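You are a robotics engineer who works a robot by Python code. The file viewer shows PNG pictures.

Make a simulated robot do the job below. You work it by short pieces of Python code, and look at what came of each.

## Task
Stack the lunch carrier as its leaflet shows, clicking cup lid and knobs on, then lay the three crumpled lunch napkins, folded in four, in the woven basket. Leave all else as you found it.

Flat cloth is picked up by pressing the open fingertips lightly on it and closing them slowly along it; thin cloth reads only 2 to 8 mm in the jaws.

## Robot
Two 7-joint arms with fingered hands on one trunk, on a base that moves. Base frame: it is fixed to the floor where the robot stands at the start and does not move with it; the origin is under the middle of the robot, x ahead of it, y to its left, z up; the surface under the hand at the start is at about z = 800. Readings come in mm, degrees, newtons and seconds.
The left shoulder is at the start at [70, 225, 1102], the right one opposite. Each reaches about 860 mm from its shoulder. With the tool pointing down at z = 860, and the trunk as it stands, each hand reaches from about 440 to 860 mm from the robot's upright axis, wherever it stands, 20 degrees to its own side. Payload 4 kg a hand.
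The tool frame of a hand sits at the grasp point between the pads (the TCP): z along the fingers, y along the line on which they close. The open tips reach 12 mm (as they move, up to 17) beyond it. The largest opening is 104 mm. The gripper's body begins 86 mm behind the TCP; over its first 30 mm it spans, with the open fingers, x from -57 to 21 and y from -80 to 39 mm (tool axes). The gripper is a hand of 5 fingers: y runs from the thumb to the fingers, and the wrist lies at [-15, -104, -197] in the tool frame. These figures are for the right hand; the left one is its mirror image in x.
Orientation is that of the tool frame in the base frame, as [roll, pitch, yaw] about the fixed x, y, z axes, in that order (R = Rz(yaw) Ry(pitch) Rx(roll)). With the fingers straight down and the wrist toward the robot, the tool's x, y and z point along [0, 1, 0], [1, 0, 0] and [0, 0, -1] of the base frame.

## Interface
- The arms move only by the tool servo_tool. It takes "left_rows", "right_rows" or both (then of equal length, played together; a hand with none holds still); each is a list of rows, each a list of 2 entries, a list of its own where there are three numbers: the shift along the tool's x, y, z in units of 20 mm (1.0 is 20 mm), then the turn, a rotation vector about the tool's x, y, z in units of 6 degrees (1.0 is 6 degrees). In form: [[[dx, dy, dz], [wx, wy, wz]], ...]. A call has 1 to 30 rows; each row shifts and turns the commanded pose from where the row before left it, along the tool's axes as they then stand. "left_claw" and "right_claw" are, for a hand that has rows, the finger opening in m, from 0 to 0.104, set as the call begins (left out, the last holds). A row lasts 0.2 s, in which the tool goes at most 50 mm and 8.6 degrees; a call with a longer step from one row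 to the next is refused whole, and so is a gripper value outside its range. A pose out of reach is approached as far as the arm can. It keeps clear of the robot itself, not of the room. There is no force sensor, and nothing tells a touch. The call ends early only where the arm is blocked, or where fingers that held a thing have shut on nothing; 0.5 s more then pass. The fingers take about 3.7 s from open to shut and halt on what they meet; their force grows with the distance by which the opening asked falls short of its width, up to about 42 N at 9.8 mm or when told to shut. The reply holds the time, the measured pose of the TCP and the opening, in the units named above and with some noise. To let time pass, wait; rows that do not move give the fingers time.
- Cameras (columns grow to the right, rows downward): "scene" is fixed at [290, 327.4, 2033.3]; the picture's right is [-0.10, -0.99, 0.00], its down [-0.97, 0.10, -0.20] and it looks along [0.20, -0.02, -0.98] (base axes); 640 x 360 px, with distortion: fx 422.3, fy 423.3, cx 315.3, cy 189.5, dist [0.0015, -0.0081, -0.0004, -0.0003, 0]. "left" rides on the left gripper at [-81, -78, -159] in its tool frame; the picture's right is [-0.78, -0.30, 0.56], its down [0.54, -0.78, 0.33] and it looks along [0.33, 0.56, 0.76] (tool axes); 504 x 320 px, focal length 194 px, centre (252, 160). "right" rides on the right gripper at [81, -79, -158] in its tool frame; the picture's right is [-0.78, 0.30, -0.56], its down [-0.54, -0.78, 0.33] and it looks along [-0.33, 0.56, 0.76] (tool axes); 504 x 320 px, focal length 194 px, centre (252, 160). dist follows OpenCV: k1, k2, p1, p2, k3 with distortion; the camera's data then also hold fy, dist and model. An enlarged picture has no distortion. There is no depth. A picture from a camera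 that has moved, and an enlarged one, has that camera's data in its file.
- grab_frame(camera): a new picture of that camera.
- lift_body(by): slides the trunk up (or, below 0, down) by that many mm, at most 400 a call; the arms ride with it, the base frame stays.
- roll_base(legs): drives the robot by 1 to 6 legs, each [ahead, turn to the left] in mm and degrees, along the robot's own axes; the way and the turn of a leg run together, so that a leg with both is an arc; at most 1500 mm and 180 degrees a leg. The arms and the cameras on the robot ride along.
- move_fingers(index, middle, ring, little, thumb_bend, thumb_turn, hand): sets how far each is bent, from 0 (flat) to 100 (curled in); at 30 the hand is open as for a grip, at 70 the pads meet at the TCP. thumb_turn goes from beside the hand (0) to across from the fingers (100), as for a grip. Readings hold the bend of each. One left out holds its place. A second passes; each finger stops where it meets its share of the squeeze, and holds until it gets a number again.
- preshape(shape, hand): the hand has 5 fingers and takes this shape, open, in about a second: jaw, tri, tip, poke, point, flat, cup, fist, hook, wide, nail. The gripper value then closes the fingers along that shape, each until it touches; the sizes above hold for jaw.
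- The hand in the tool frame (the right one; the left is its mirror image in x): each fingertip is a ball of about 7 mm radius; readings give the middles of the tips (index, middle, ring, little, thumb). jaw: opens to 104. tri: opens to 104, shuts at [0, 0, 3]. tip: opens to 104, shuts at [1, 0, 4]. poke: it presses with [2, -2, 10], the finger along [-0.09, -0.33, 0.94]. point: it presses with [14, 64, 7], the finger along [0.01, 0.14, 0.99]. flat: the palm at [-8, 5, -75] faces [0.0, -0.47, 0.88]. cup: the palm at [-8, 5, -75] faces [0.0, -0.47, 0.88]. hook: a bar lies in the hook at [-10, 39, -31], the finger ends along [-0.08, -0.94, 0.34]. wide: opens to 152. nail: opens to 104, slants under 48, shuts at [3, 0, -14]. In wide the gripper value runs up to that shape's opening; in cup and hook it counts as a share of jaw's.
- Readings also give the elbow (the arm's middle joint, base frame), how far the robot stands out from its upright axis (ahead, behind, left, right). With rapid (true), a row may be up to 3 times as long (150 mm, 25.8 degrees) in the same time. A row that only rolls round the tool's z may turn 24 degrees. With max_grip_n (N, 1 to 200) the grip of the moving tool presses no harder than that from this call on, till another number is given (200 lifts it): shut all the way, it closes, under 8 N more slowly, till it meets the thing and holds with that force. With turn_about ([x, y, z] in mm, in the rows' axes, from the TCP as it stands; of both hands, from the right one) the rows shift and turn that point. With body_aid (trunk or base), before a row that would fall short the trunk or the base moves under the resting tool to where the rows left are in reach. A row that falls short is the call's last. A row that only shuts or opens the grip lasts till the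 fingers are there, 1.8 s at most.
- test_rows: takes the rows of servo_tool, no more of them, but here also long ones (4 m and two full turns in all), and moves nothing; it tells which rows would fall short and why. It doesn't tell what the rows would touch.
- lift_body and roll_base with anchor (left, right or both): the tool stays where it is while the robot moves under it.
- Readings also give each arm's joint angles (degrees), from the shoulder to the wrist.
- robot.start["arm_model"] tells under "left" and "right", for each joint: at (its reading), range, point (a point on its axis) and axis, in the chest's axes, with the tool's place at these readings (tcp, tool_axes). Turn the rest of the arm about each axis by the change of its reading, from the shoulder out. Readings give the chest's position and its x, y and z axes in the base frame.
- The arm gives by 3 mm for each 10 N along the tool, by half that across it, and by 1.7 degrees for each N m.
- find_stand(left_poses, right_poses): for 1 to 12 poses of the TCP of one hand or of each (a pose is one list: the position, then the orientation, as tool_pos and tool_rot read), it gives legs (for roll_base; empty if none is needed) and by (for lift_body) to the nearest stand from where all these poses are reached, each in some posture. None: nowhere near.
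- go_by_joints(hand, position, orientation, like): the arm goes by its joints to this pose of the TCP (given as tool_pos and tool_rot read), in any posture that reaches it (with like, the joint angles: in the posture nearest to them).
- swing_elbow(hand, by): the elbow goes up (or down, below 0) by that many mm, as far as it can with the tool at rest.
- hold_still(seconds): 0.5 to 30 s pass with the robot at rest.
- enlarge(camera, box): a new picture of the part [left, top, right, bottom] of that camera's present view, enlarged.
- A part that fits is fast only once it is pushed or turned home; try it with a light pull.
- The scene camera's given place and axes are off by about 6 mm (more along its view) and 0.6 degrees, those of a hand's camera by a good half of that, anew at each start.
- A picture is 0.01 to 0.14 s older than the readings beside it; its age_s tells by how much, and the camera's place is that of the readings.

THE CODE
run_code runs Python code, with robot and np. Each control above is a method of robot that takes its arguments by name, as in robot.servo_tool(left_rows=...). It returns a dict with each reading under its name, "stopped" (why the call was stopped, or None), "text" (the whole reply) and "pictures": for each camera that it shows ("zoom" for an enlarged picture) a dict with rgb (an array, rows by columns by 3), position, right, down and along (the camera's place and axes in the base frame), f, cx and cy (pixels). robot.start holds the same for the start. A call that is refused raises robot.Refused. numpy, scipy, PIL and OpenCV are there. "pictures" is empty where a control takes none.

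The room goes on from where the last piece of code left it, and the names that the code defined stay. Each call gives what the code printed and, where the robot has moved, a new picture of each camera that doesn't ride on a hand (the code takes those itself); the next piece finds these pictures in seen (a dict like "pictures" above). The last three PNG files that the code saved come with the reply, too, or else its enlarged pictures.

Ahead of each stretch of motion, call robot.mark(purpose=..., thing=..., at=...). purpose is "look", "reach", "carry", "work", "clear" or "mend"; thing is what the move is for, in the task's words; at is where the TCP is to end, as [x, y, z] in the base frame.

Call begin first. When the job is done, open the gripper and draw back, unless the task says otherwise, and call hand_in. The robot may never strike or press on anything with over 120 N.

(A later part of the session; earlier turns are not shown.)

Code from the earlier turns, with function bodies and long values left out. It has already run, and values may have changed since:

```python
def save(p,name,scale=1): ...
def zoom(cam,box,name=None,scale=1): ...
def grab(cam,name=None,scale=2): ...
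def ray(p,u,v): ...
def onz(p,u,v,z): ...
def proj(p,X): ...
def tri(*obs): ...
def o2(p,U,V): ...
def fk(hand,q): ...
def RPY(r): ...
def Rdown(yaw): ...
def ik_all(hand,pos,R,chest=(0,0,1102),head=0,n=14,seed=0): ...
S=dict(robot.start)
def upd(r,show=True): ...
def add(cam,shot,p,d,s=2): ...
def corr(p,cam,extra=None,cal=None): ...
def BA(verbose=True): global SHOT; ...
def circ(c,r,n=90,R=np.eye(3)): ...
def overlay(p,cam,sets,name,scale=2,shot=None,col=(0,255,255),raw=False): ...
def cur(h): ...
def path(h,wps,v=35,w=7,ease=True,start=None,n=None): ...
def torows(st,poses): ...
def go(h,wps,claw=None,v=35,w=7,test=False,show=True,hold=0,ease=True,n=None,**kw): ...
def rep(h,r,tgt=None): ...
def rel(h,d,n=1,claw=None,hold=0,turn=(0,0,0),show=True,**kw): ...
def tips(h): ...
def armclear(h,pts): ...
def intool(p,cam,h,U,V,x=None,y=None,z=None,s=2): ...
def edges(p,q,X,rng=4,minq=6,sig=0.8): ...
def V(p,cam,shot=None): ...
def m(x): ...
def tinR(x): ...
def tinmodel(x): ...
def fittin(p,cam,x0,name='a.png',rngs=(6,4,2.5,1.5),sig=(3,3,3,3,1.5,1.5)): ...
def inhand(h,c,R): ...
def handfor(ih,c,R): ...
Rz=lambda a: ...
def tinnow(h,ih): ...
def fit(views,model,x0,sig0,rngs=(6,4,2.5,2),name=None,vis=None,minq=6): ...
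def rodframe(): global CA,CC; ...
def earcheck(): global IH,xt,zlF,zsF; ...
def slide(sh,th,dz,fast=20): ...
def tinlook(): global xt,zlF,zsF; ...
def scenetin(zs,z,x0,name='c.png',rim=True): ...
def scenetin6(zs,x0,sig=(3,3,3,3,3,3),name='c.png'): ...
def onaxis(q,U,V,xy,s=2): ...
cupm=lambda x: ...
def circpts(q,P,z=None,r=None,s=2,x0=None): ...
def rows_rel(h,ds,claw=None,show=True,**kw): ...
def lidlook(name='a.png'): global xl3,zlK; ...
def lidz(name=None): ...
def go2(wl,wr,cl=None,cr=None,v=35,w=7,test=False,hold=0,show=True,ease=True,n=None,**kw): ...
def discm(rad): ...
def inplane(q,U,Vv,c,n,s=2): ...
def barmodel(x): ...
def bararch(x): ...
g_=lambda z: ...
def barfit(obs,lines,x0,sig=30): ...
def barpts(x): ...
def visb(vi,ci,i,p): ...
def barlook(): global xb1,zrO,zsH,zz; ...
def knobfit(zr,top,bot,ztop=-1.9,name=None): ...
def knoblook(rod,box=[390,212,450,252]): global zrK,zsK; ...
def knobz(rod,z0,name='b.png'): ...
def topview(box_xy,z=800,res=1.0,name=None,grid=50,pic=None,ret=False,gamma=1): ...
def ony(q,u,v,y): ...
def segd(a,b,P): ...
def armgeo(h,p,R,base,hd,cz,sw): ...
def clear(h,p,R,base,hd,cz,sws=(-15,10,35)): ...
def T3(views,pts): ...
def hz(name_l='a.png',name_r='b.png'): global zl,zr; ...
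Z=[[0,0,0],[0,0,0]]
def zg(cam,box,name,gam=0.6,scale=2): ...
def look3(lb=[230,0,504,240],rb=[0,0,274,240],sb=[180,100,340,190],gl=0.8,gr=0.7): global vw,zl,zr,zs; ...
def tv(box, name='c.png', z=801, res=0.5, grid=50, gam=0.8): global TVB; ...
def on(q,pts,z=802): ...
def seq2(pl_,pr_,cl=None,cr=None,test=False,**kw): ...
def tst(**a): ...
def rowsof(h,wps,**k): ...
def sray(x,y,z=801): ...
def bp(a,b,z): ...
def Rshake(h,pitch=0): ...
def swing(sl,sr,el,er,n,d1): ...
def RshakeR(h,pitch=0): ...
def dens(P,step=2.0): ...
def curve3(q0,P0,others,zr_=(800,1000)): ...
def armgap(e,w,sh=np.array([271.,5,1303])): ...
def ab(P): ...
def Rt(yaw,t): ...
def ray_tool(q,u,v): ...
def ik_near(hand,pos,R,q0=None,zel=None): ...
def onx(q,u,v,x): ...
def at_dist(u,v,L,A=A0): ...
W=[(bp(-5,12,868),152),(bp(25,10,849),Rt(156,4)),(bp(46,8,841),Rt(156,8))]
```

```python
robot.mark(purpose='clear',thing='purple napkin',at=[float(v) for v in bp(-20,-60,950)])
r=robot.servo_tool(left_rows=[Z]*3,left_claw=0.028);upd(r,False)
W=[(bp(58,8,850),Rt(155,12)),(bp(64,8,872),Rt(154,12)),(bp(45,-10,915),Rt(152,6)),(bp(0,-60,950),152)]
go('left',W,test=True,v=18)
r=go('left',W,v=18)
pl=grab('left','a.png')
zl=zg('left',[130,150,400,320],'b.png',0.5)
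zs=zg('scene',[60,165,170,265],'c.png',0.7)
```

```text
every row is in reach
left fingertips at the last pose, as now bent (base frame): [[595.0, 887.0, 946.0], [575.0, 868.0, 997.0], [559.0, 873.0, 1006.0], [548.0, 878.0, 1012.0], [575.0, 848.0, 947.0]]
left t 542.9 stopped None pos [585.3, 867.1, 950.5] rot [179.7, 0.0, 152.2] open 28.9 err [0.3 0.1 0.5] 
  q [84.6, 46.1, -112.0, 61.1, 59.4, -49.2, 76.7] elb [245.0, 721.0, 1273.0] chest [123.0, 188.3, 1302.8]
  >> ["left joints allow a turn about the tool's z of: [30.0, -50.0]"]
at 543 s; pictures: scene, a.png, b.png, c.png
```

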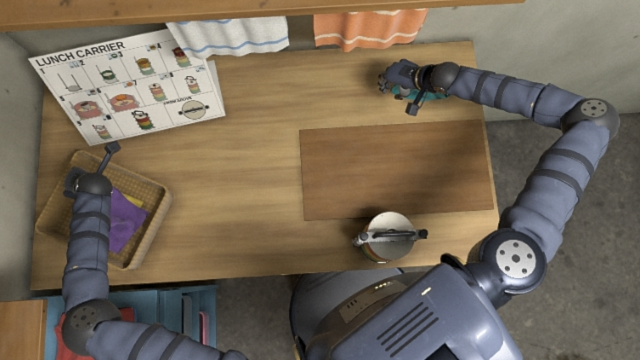

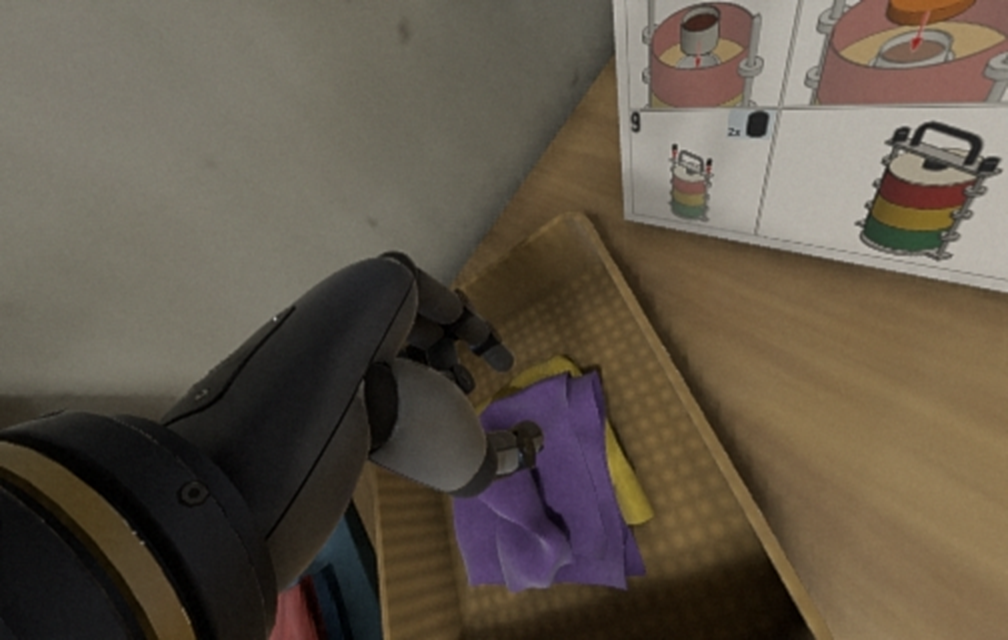

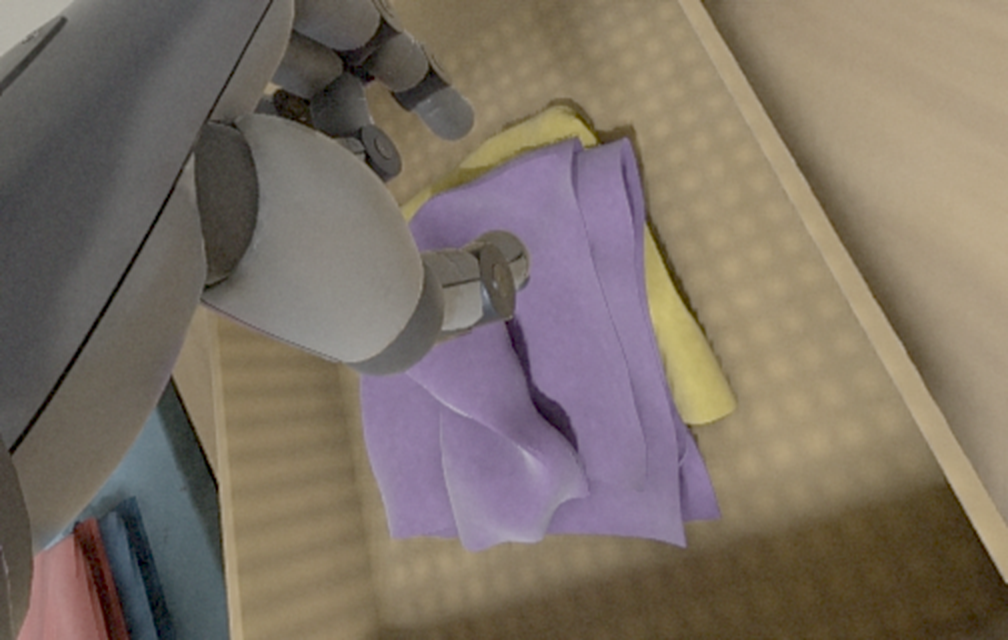

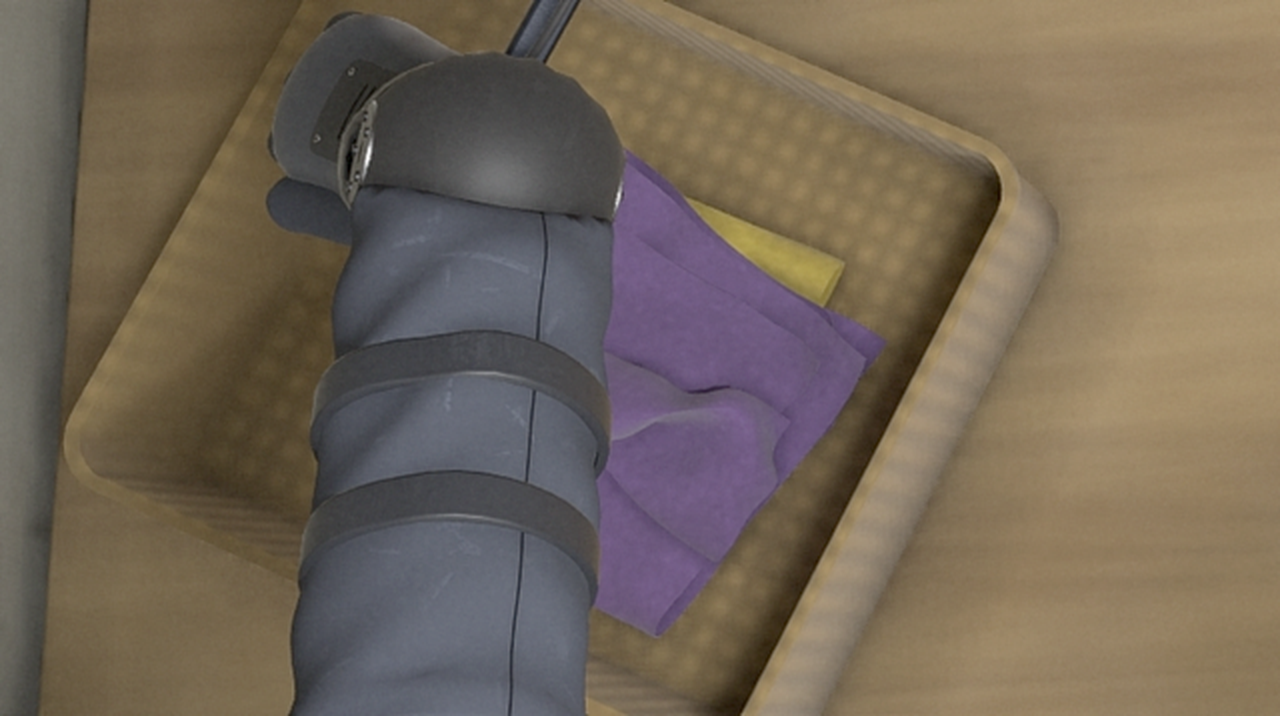

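```python
vw=[corr(zl,'left'),corr(zs,'scene')]
for nm,a,b in [('F',(468,548),(718,562)),("F'",(392,537),(658,635)),('crest',(535,462),(690,408)),('hemcrest',(587,495),(790,422)),('hem2',(545,535),(778,482)),('cross',(441,405),(607,470)),('K2',(685,546),(866,365)),('K3',(720,518),(886,342))]:
    X,e=T3(vw,[a,b]); print(nm,X,ab(X),np.round(e,1))
zl3=zg('left',[215,235,300,305],'a.png',0.5)
zs3=zg('scene',[105,210,150,258],'c.png',0.6)
```

```text
F [439.6 858.6 809.5] [-80.   61.7 809.5] [1.4 1.4]
F' [413.1 885.8 808.9] [-69.6  98.2 808.9] [0.9 0.9]
crest [498.2 850.7 840.1] [-57.5   7.  840.1] [5.4 5.4]
hemcrest [493.  831.8 806.9] [-76.5   2.  806.9] [0.8 0.8]
hem2 [469.2 836.3 807.6] [-84.5  24.9 807.6] [0.2 0.2]
cross [478.6 894.6 827.6] [-29.3  45.9 827.6] [0.6 0.6]
K2 [511.4 795.8 816.4] [-98.4 -31.9 816.4] [0.2 0.2]
K3 [522.7 793.5 801.4] [-94.8 -42.8 801.4] [0.2 0.2]
at 543 s; pictures: a.png, c.png
```

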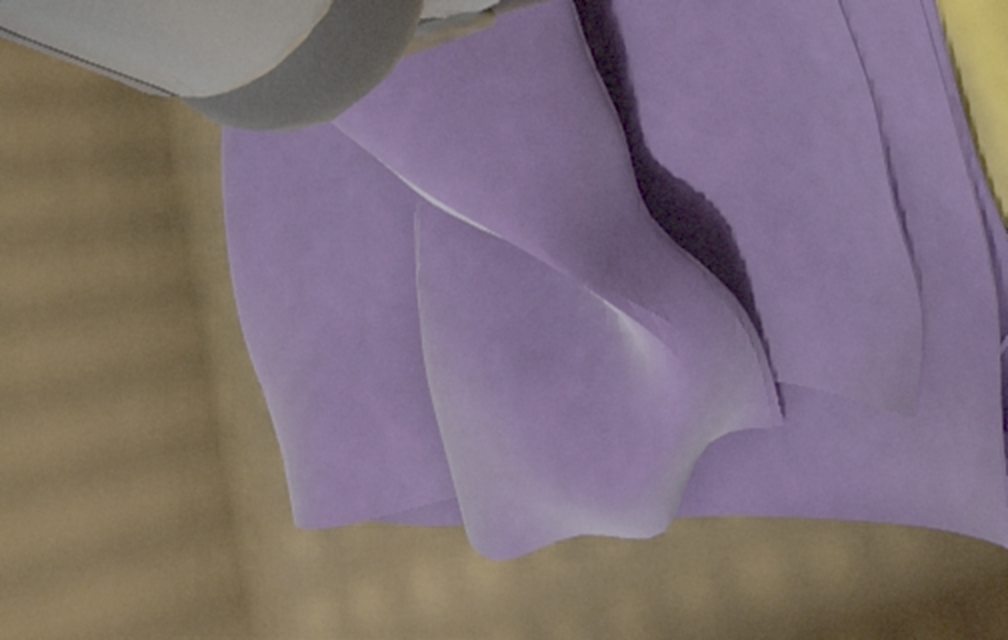

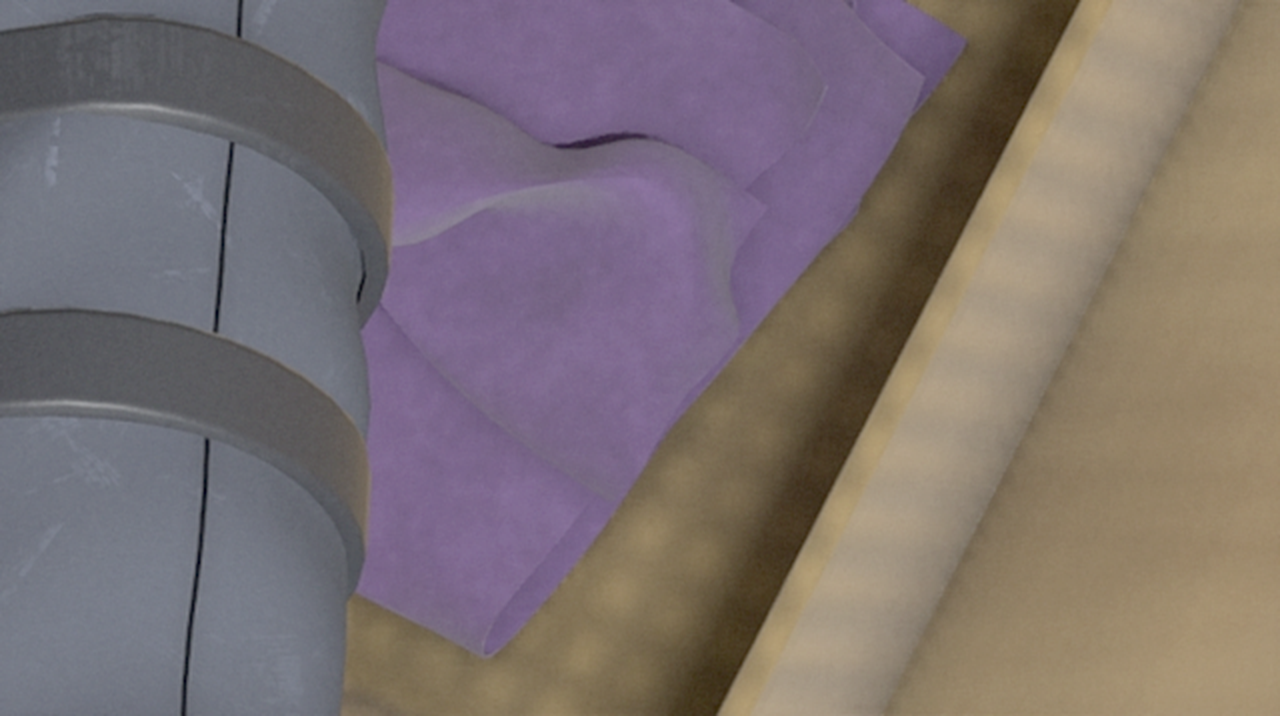

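```python
W=[(bp(-40,-32,880),152),(bp(-47,-24,845),152),(bp(-48,-16,835),152)]
A=path('left',W,v=24)
B=path('left',[(bp(-50,20,834),152),(bp(-52,48,834),152)],v=12,start=A[-1])
C=path('left',[(bp(-52,52,860),152),(bp(-40,10,915),152),(bp(-20,-40,945),152)],v=24,start=B[-1])
rows=torows(cur('left'),A+B+C);print(len(rows));print(robot.test_rows(left_rows=rows)['text'][:200])
robot.mark(purpose='work',thing='purple napkin',at=[float(v) for v in bp(-52,48,834)])
r=robot.servo_tool(left_rows=rows);upd(r)
pl=grab('left','a.png')
zl=zg('left',[130,150,400,320],'b.png',0.5)
zs=zg('scene',[60,165,170,265],'c.png',0.7)
```

```text
24
every row is in reach
left fingertips at the last pose, as now bent (base frame): [[568.0, 879.0, 940.0], [547.0, 861.0, 992.0], [532.0, 866.0, 999.0], [520.0, 869.0, 1006.0], [547.0, 840.0, 942.0]]
stopped None t 548.2
left [556.9, 859.6, 944.5] [-179.7, 0.1, 151.8] open 28.9 q [86.3, 51.0, -115.1, 69.3, 56.8, -49.1, 81.1] elb [219.0, 732.0, 1280.0]
right [763.7, 60.2, 929.5] [179.8, -0.1, 134.7] open 24.2 q [81.2, 67.9, -110.3, 94.4, 76.1, -25.0, 11.5] elb [510.0, -221.0, 1275.0]
at 548 s; pictures: scene, a.png, b.png, c.png
```

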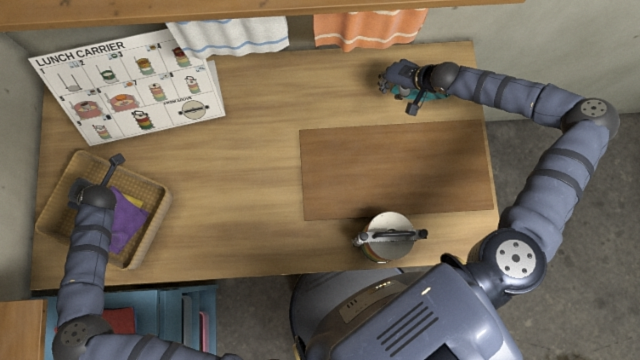

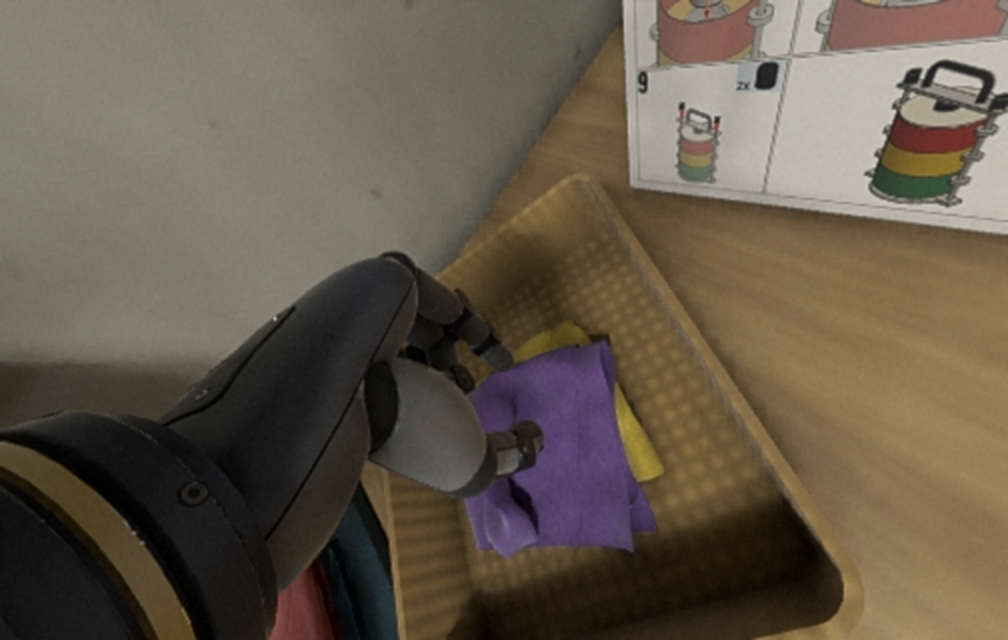

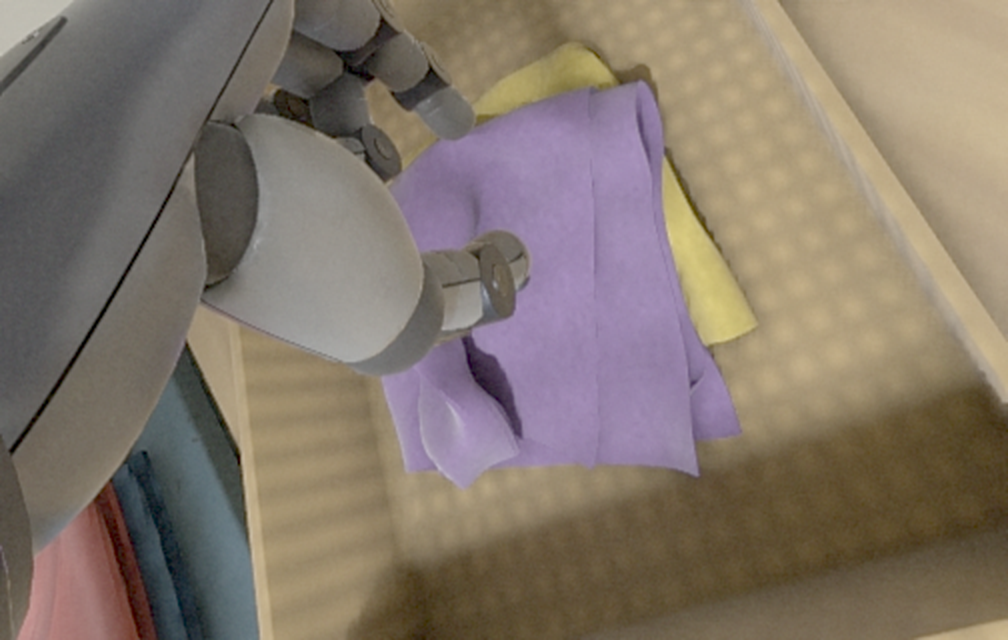

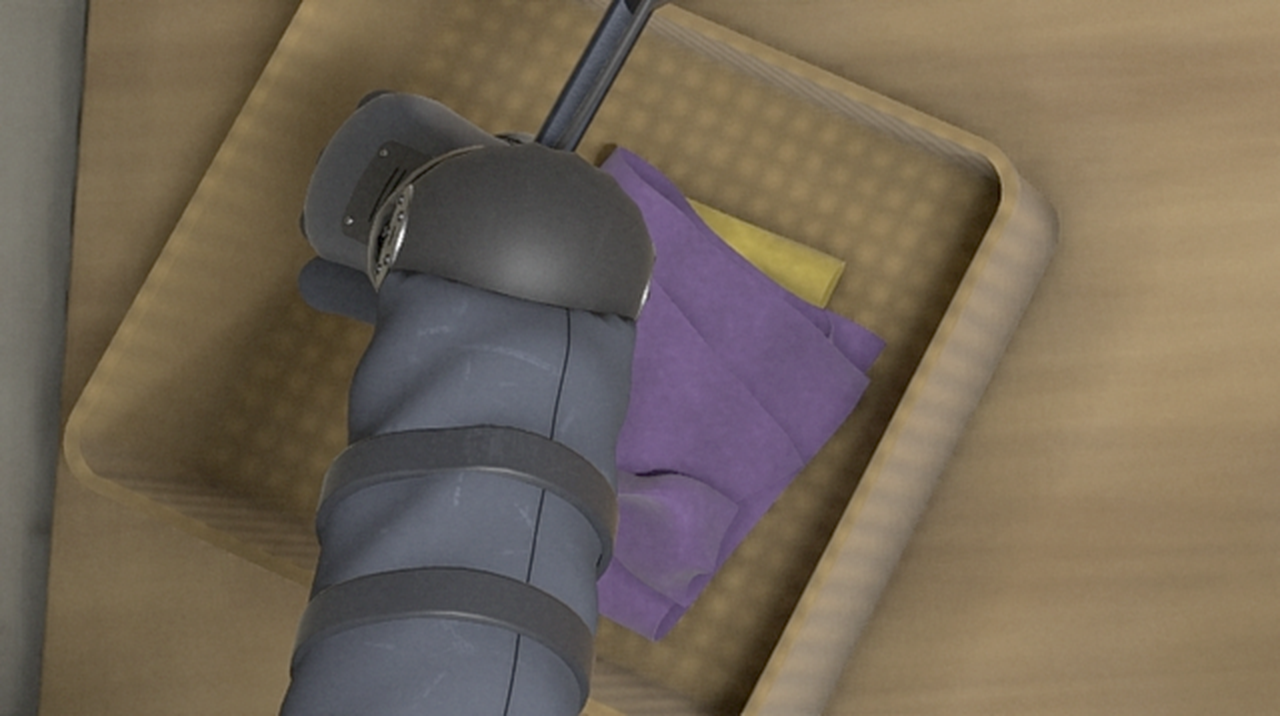

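```python
vw=[corr(zl,'left'),corr(zs,'scene')]
for nm,a,b in [('K1',(593,467),(803,468)),('K2',(698,475),(868,380)),('K3',(740,433),(886,343)),('K4ish',(697,383),(829,325)),('F',(465,487),(700,583)),("F'",(407,471),(655,640)),('hemcrest',(518,455),(738,505)),('T2',(642,82),(617,146)),('ycorner',(756,326),(845,262)),('ycross',(665,148),(690,200))]:
    X,e=T3(vw,[a,b]); print(nm,X,ab(X),np.round(e,1))
E=[(592,100),(592,180),(594,270),(597,370),(597,450)]
ES=[(655,283),(700,338),(750,395),(780,432),(803,465)]
for x,e in curve3(vw[1],ES,[(vw[0],E)],(800,850)): print(ab(np.array(x)),e)
zl3=zg('left',[215,215,345,290],'a.png',0.5)
zs3=zg('scene',[105,200,160,258],'c.png',0.6)
```

```text
K1 [474.3 827.6 804.1] [-89.5  16.1 804.1] [0.2 0.2]
K2 [505.1 795.5 816.4] [-101.8  -26.6  816.4] [0.1 0.1]
K3 [522.3 794.3 800.1] [-94.3 -42.1 800.1] [0.5 0.5]
K4ish [529.2 811.4 815.8] [-76.  -39.5 815.8] [0.8 0.8]
F [431.4 863.2 814.2] [-80.1  71.1 814.2] [2. 2.]
F' [411.4 887.6 807.9] [-68.9 100.6 807.9] [1. 1.]
hemcrest [460.2 848.9 817.6] [-78.1  39.  817.6] [0.7 0.7]
T2 [610.6 889.6 827.3] [ 32.4 -70.9 827.3] [0.2 0.2]
ycorner [557.1 808.7 803.6] [-64.4 -65.  803.6] [0.7 0.7]
ycross [593.4 878.2 792. ] [ 13.9 -61.7 792. ] [2.1 2.1]
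[ -6.5 -27.3 821.5] 0.2
[-30.4 -14.5 814. ] 0.5
[-59.   -2.  811.5] 0.0
[-76.5   6.5 809.5] 0.2
[-87.3  15.2 800. ] 9.2
at 548 s; pictures: a.png, c.png
```

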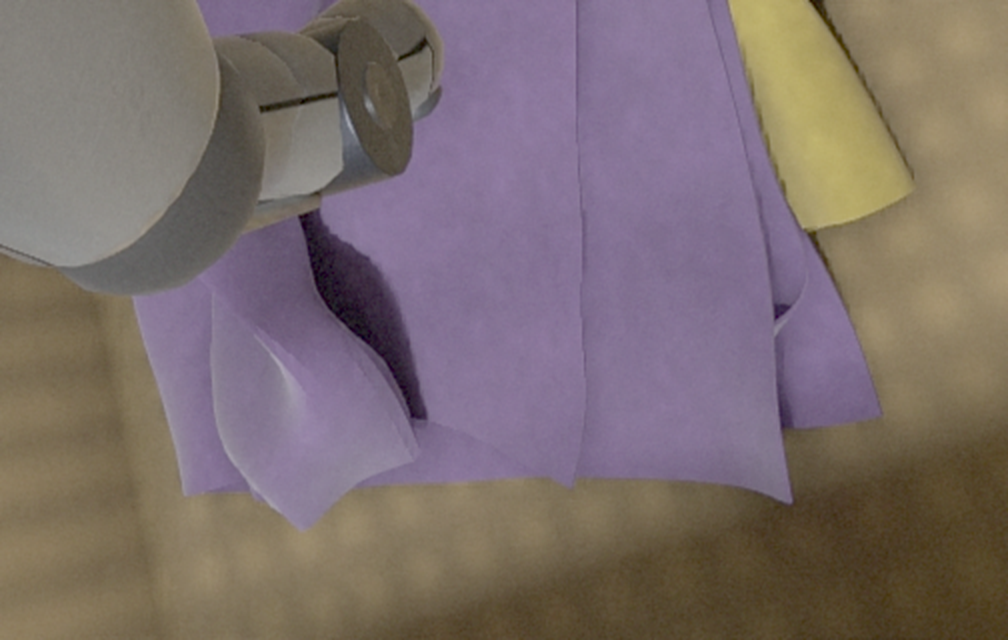

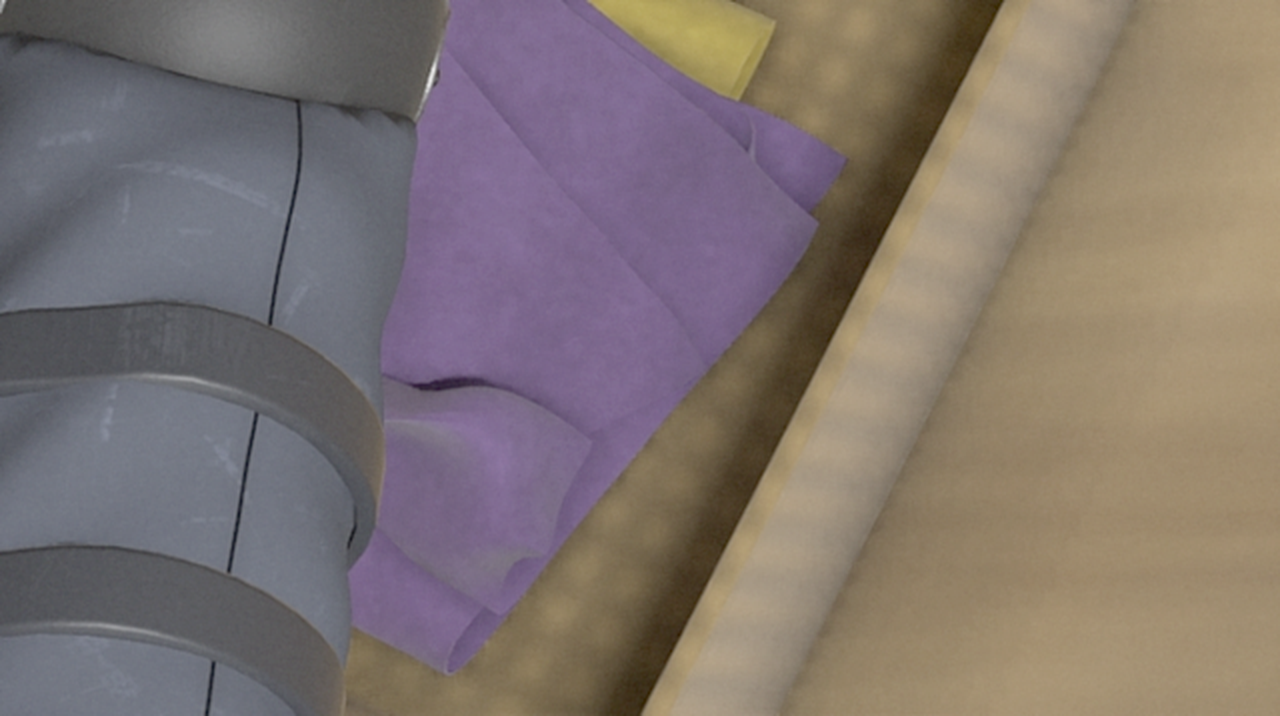

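```python
W=[(bp(-34,0,880),152),(bp(-37,7,845),152),(bp(-37,7,829),152)]
robot.mark(purpose='mend',thing='purple napkin',at=[float(v) for v in bp(-37,7,826)])
r=go('left',W,v=22,claw=24)
zl=zg('left',[225,150,315,250],'a.png',0.5)
print(tips('left')[[0,4]])
```

```text
left t 550.1 stopped None pos [509.1, 868.7, 828.6] rot [180.0, 0.0, 152.0] open 23.8 err [ 0.7  0.2 -0.4] 
  q [72.6, 49.4, -116.9, 62.2, 46.9, -37.0, 92.2] elb [216.0, 725.0, 1226.0] chest [122.8, 188.4, 1302.8]
  >> ["left joints allow a turn about the tool's z of: [30.0, -60.0]"]
[[518.5 885.7 824.8]
 [499.8 850.3 825.1]]
at 550 s; pictures: scene, a.png
```

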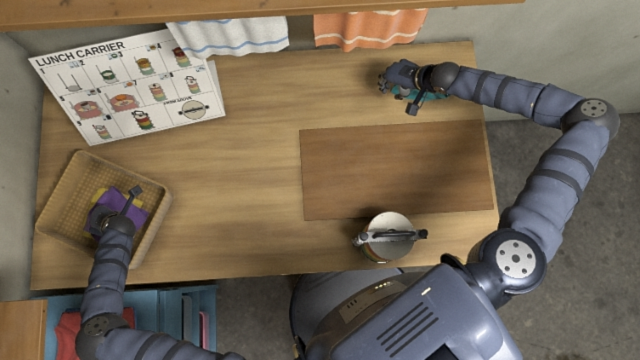

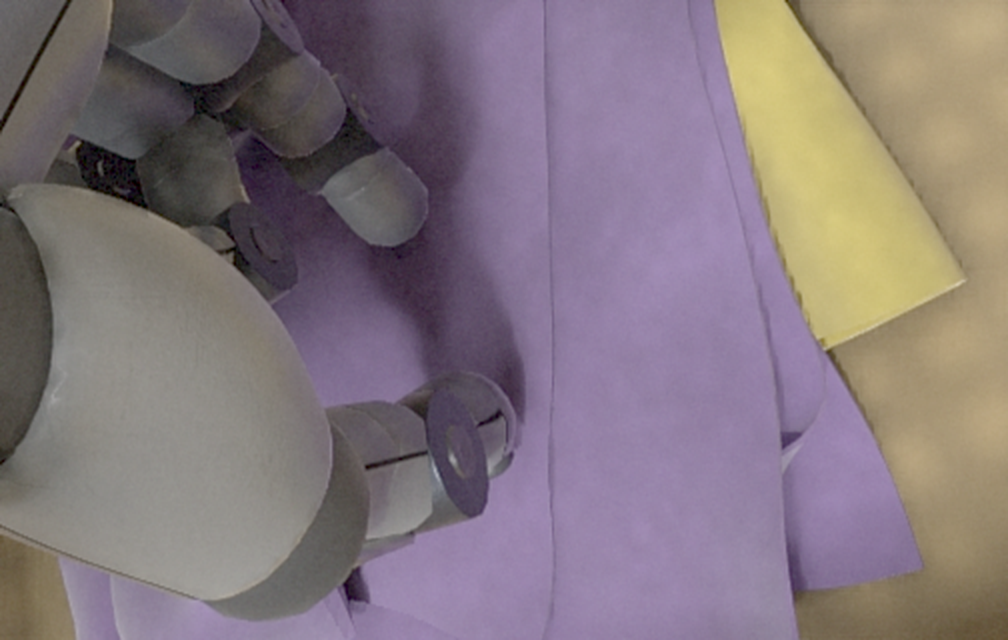

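```python
q1=corr(zl,'left');q0=corr(zl3,'left')
E1=[(546,20),(549,150),(551,270),(553,370),(549,490),(553,570)]
E0=[(577,0),(577,100),(579,200),(581,280),(583,380),(578,450),(572,487)]
for x,e in curve3(q1,E1,[(q0,E0)],(795,840)): print(ab(np.array(x)),e)
for a,b in [((920,570),(882,416)),((965,283),(914,186)),((825,348),(806,232)),((783,435),(776,305))]:
    X,e=T3([q1,q0],[a,b]);print(ab(X),np.round(e,1))
for x,e in curve3(corr(zs3,'scene'),[(445,55),(540,165),(630,270),(700,355)],[(q1,E1+[(545,640)])],(795,840)): print('s',ab(np.array(x)),e)
```

```text
[-14.7 -35.2 839.5] 28.9
[-17.1 -17.8 808.5] 0.2
[-32.   -6.9 798.5] 0.2
[-46.5   0.4 795. ] 1.0
[-65.7   5.5 801. ] 0.2
[-75.6  12.  795. ] 2.9
[-94.4 -41.6 798.5] [0.3 0.3]
[-63.1 -64.7 800.4] [0. 0.]
[-63.9 -43.8 803.3] [0.1 0.1]
[-73.4 -34.2 807.3] [0.3 0.3]
s [ -3.  -27.2 816.5] 0.5
s [-33.3 -12.9 810.5] 0.3
s [-63.6   0.7 808. ] 0.3
s [-86.5  12.1 804. ] 5.3
at 550 s; pictures: none, as the robot has not moved
```

```python
p0,R0=cur('left');zc=p0[2]
r=robot.servo_tool(left_rows=[[[0,0,4.0/20],[0,0,0]],[[0,0,3.6/20],[0,0,0]],[[0,0,2.0/20],[0,0,0]],Z]);upd(r,False)
print(zc-9.6,S['left_tool_pos'],S['left_tool_rot'],S['left_fingertips'])
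zl=zg('left',[225,150,315,250],'a.png',0.5)
```

```text
819.0 [508.6, 868.8, 820.6] [179.9, 0.0, 152.1] [[-0.3, 19.4, 3.8], [8.5, -3.8, -47.1], [25.5, -7.1, -55.3], [36.3, -9.0, -61.5], [-0.4, -20.6, 3.5]]
at 551 s; pictures: scene, a.png
```

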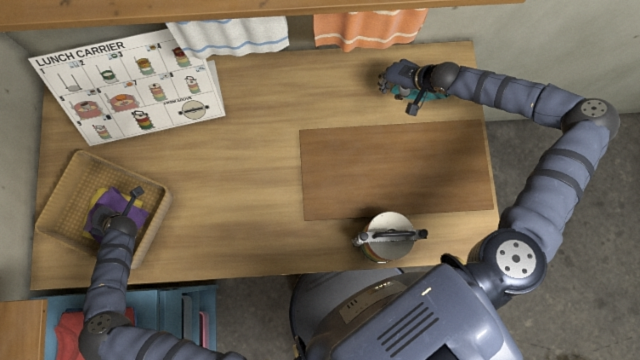

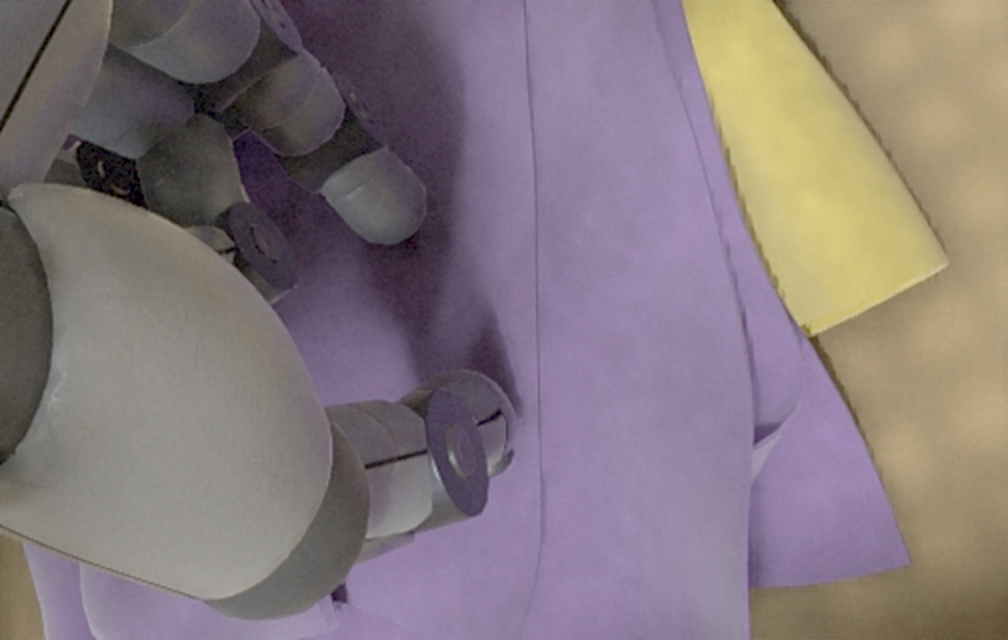

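```python
r=robot.servo_tool(left_rows=[Z]*4,left_claw=0.0,max_grip_n=9);upd(r,False)
print(S['left_fingertips'],S['left_tool_pos'])
zl0=zg('left',[225,150,315,250],'b.png',0.5)
r=go('left',[(bp(-37,-2,836),152)],v=7)
zl=zg('left',[205,150,335,280],'a.png',0.5)
zs=zg('scene',[80,180,170,260],'c.png',0.7)
```

```text
[[-4.7, 4.0, 4.4], [8.9, -3.2, -57.5], [25.0, -6.3, -63.8], [36.4, -7.7, -70.1], [1.1, -3.5, 4.1]] [508.5, 868.3, 820.7]
left t 555.3 stopped None pos [516.7, 863.8, 834.4] rot [180.0, 0.0, 152.0] open 0.0 err [ 0.5 -0.2 -1.6] 
  q [72.9, 49.0, -116.0, 62.6, 47.2, -38.4, 91.7] elb [219.0, 724.0, 1227.0] chest [122.9, 188.3, 1302.8]
  >> ["left joints allow a turn about the tool's z of: [30.0, -60.0]"]
at 556 s; pictures: scene, b.png, a.png, c.png
```

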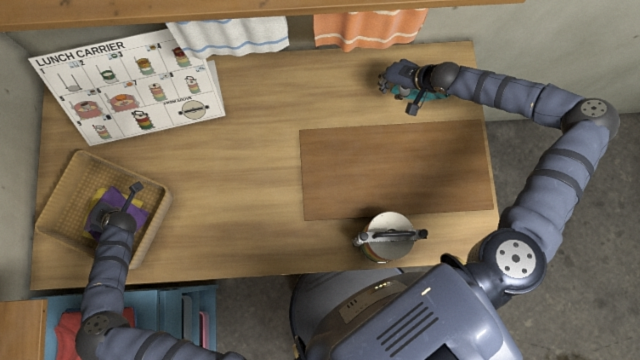

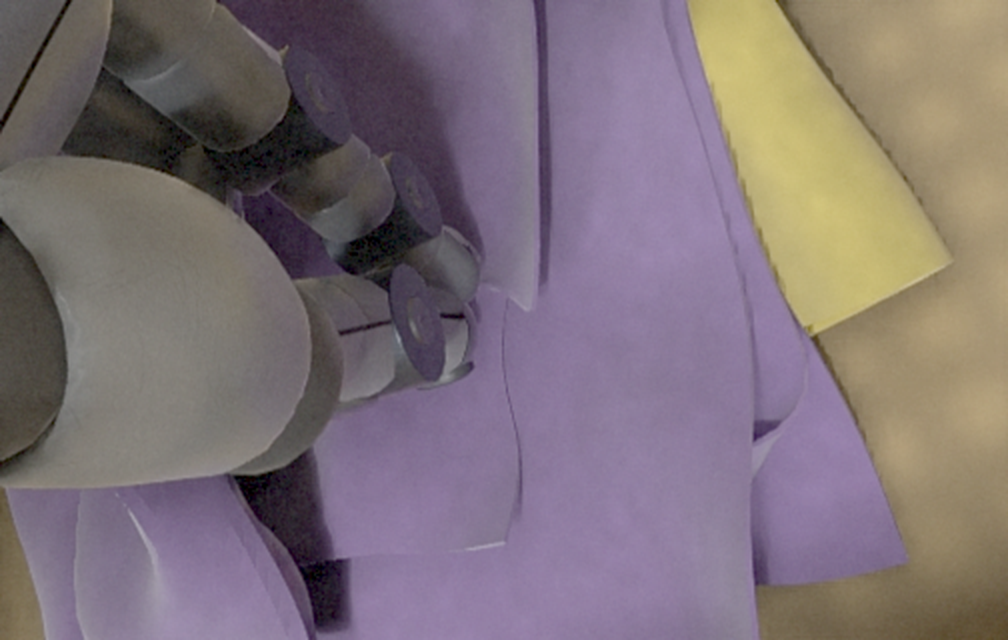

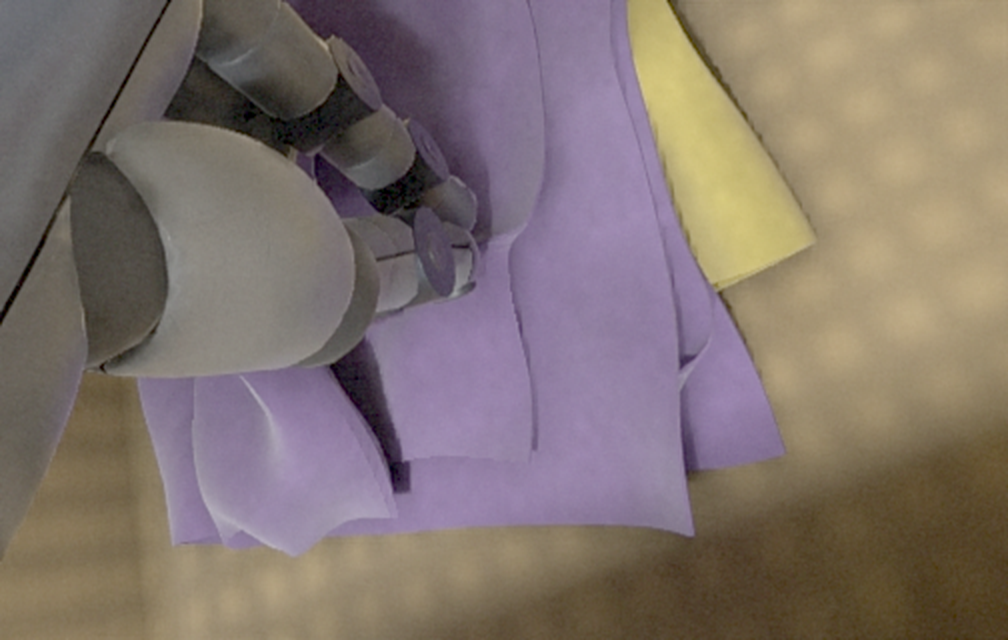

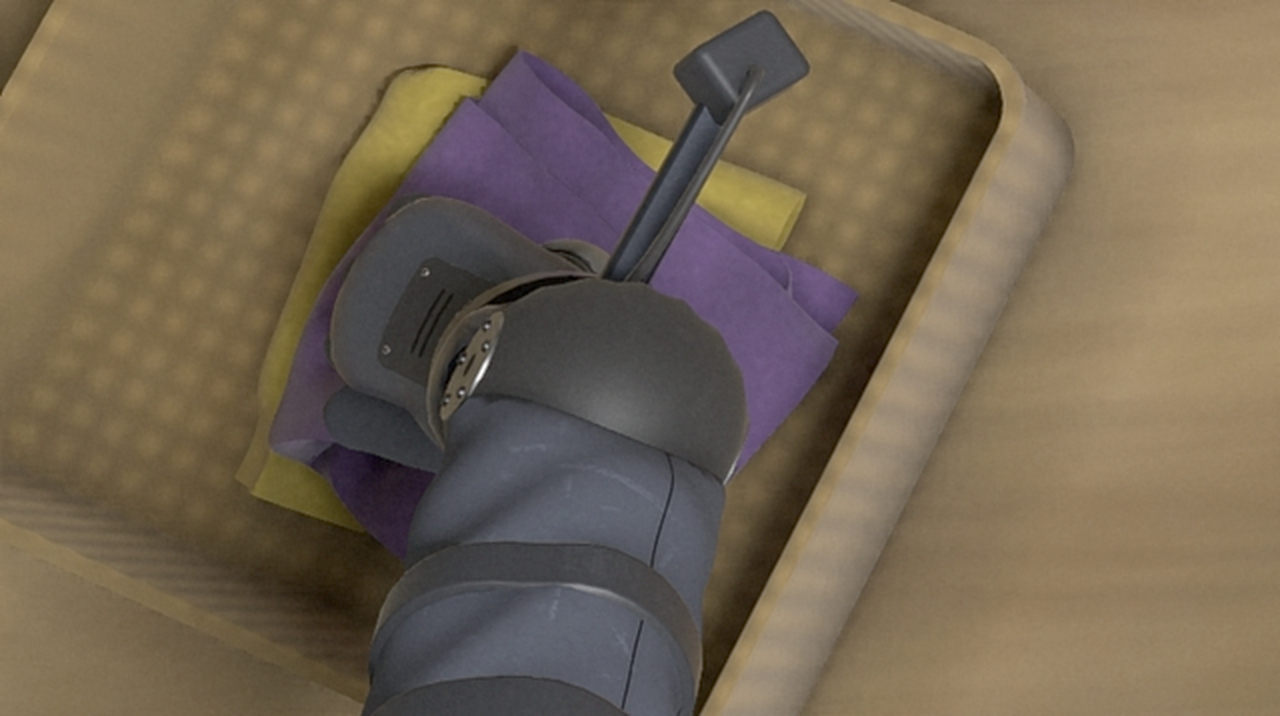

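```python
robot.mark(purpose='mend',thing='purple napkin',at=[float(v) for v in bp(-42,-36,828)])
r=go('left',[(bp(-40,-20,834),154),(bp(-43,-34,828),156)],v=9)
zl=zg('left',[175,150,335,300],'a.png',0.5)
zs=zg('scene',[80,180,170,260],'c.png',0.7)
```

```text
left t 557.3 stopped None pos [540.1, 843.6, 828.2] rot [-179.9, 0.0, 156.0] open 0.0 err [-0.8  0.8  0.2] 
  q [71.7, 44.0, -114.1, 59.8, 47.6, -43.2, 95.4] elb [243.0, 711.0, 1217.0] chest [122.8, 188.4, 1302.8]
  >> ["left joints allow a turn about the tool's z of: [30.0, -50.0]"]
at 558 s; pictures: scene, a.png, c.png
```

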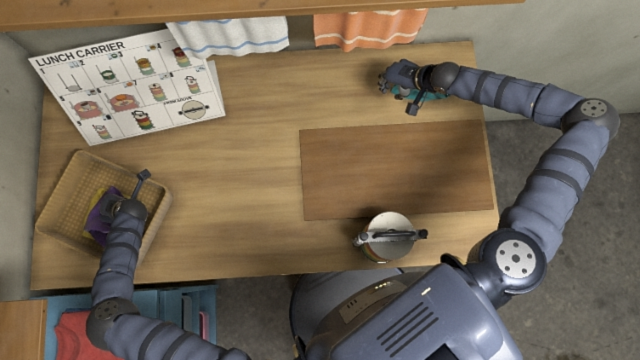

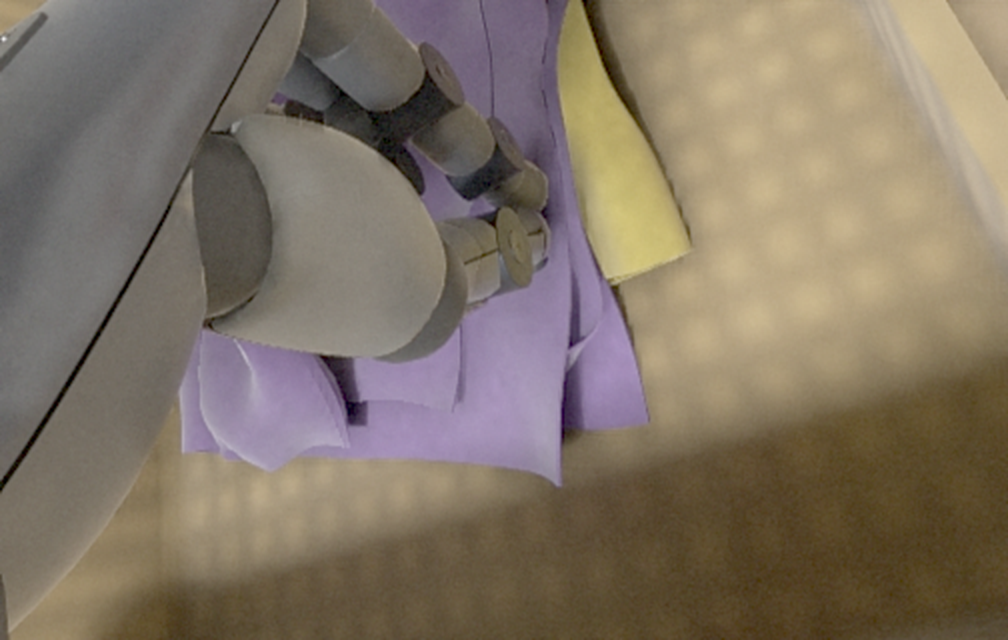

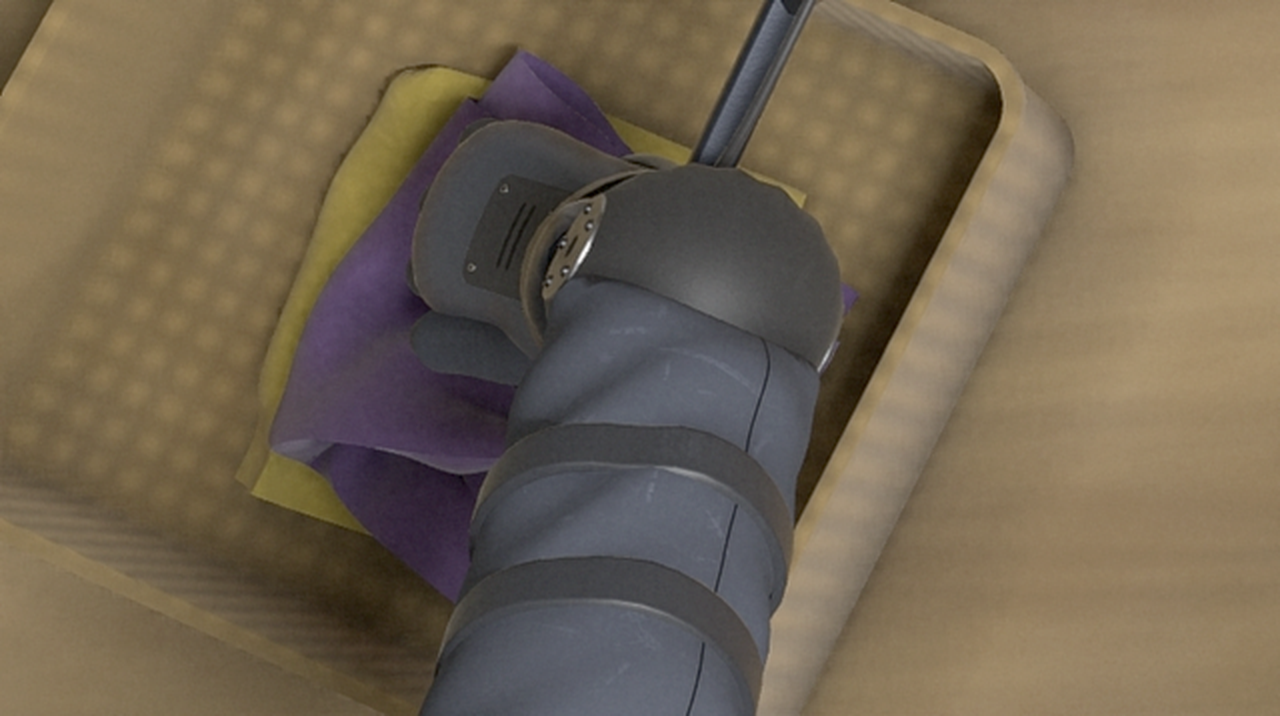

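```python
robot.mark(purpose='mend',thing='purple napkin',at=[float(v) for v in bp(-38,5,822)])
r=go('left',[(bp(-40,-18,862),154),(bp(-36,3,872),152)],v=20,show=False)
r=robot.preshape(shape='tri',hand='left');upd(r,False)
r=go('left',[(bp(-37,5,845),152)],claw=28,n=7)
zl=zg('left',[205,140,335,270],'a.png',0.5)
q=corr(zl,'left');print(S['left_fingertips'])
for t in np.array(tips('left'))[[0,1,4]]:
    print('tip at 810',np.round(np.array(proj(q,np.array([t[0],t[1],810.]))).ravel()*2))
```

```text
left t 561.9 stopped None pos [510.5, 867.6, 845.7] rot [179.9, 0.0, 152.3] open 30.0 err [0.3 0.1 0.7] 
  q [74.7, 50.9, -116.7, 65.2, 47.0, -39.2, 91.7] elb [211.0, 729.0, 1236.0] chest [123.0, 188.3, 1303.1]
  >> ["left joints allow a turn about the tool's z of: [30.0, -70.0]"]
[[-8.5, 21.4, 4.2], [9.0, 21.2, 3.1], [25.1, -6.8, -55.4], [35.5, -7.6, -62.0], [-1.0, -22.3, 3.2]]
tip at 810 [507. 208.]
tip at 810 [449. 244.]
tip at 810 [548. 396.]
at 562 s; pictures: scene, a.png
```

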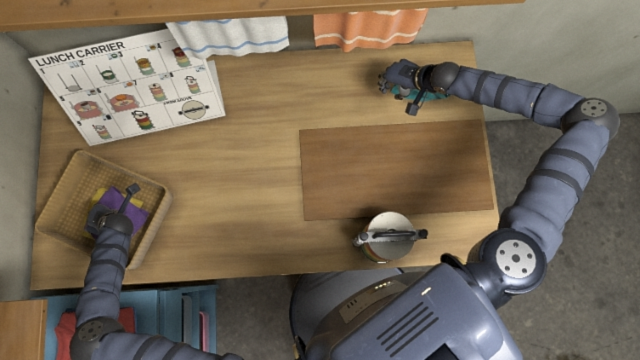

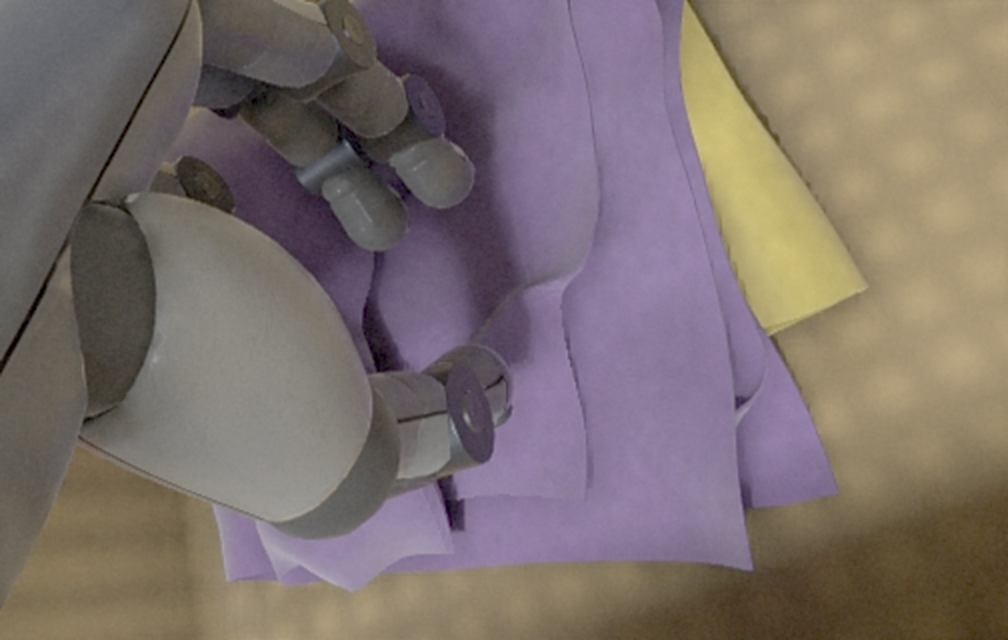

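```python
r=go('left',[(bp(-38,7,820.3),152)],v=9)
r=robot.servo_tool(left_rows=[Z]*4,left_claw=0.0,max_grip_n=14);upd(r,False)
print(S['left_fingertips'],S['left_tool_pos'])
robot.mark(purpose='mend',thing='purple napkin',at=[float(v) for v in bp(-42,-12,832)])
r=go('left',[(bp(-39,2,830),152),(bp(-42,-12,832),153)],v=7)
zl=zg('left',[175,150,335,300],'a.png',0.5)
zs=zg('scene',[80,180,170,260],'c.png',0.7)
```

```text
left t 563.4 stopped None pos [508.1, 867.7, 821.0] rot [179.9, 0.0, 151.8] open 25.7 err [0.2 0.1 0.7] 
  q [71.1, 48.9, -116.1, 61.1, 46.0, -36.3, 92.6] elb [217.0, 723.0, 1220.0] chest [122.7, 188.1, 1303.2]
  >> ["left joints allow a turn about the tool's z of: [30.0, -60.0]"]
[[-8.3, 10.3, 2.8], [7.9, 7.7, 1.7], [24.7, -5.1, -65.8], [37.5, -5.3, -69.4], [-2.0, -5.2, 0.4]] [508.2, 867.7, 820.6]
left t 566.4 stopped None pos [522.0, 855.0, 831.5] rot [180.0, 0.0, 152.8] open 4.7 err [-0.4  0.4 -0.5] 
  q [72.2, 48.0, -115.0, 62.9, 46.0, -40.0, 93.4] elb [223.0, 721.0, 1224.0] chest [122.8, 188.4, 1303.1]
  >> ["left joints allow a turn about the tool's z of: [30.0, -60.0]"]
at 566 s; pictures: scene, a.png, c.png
```

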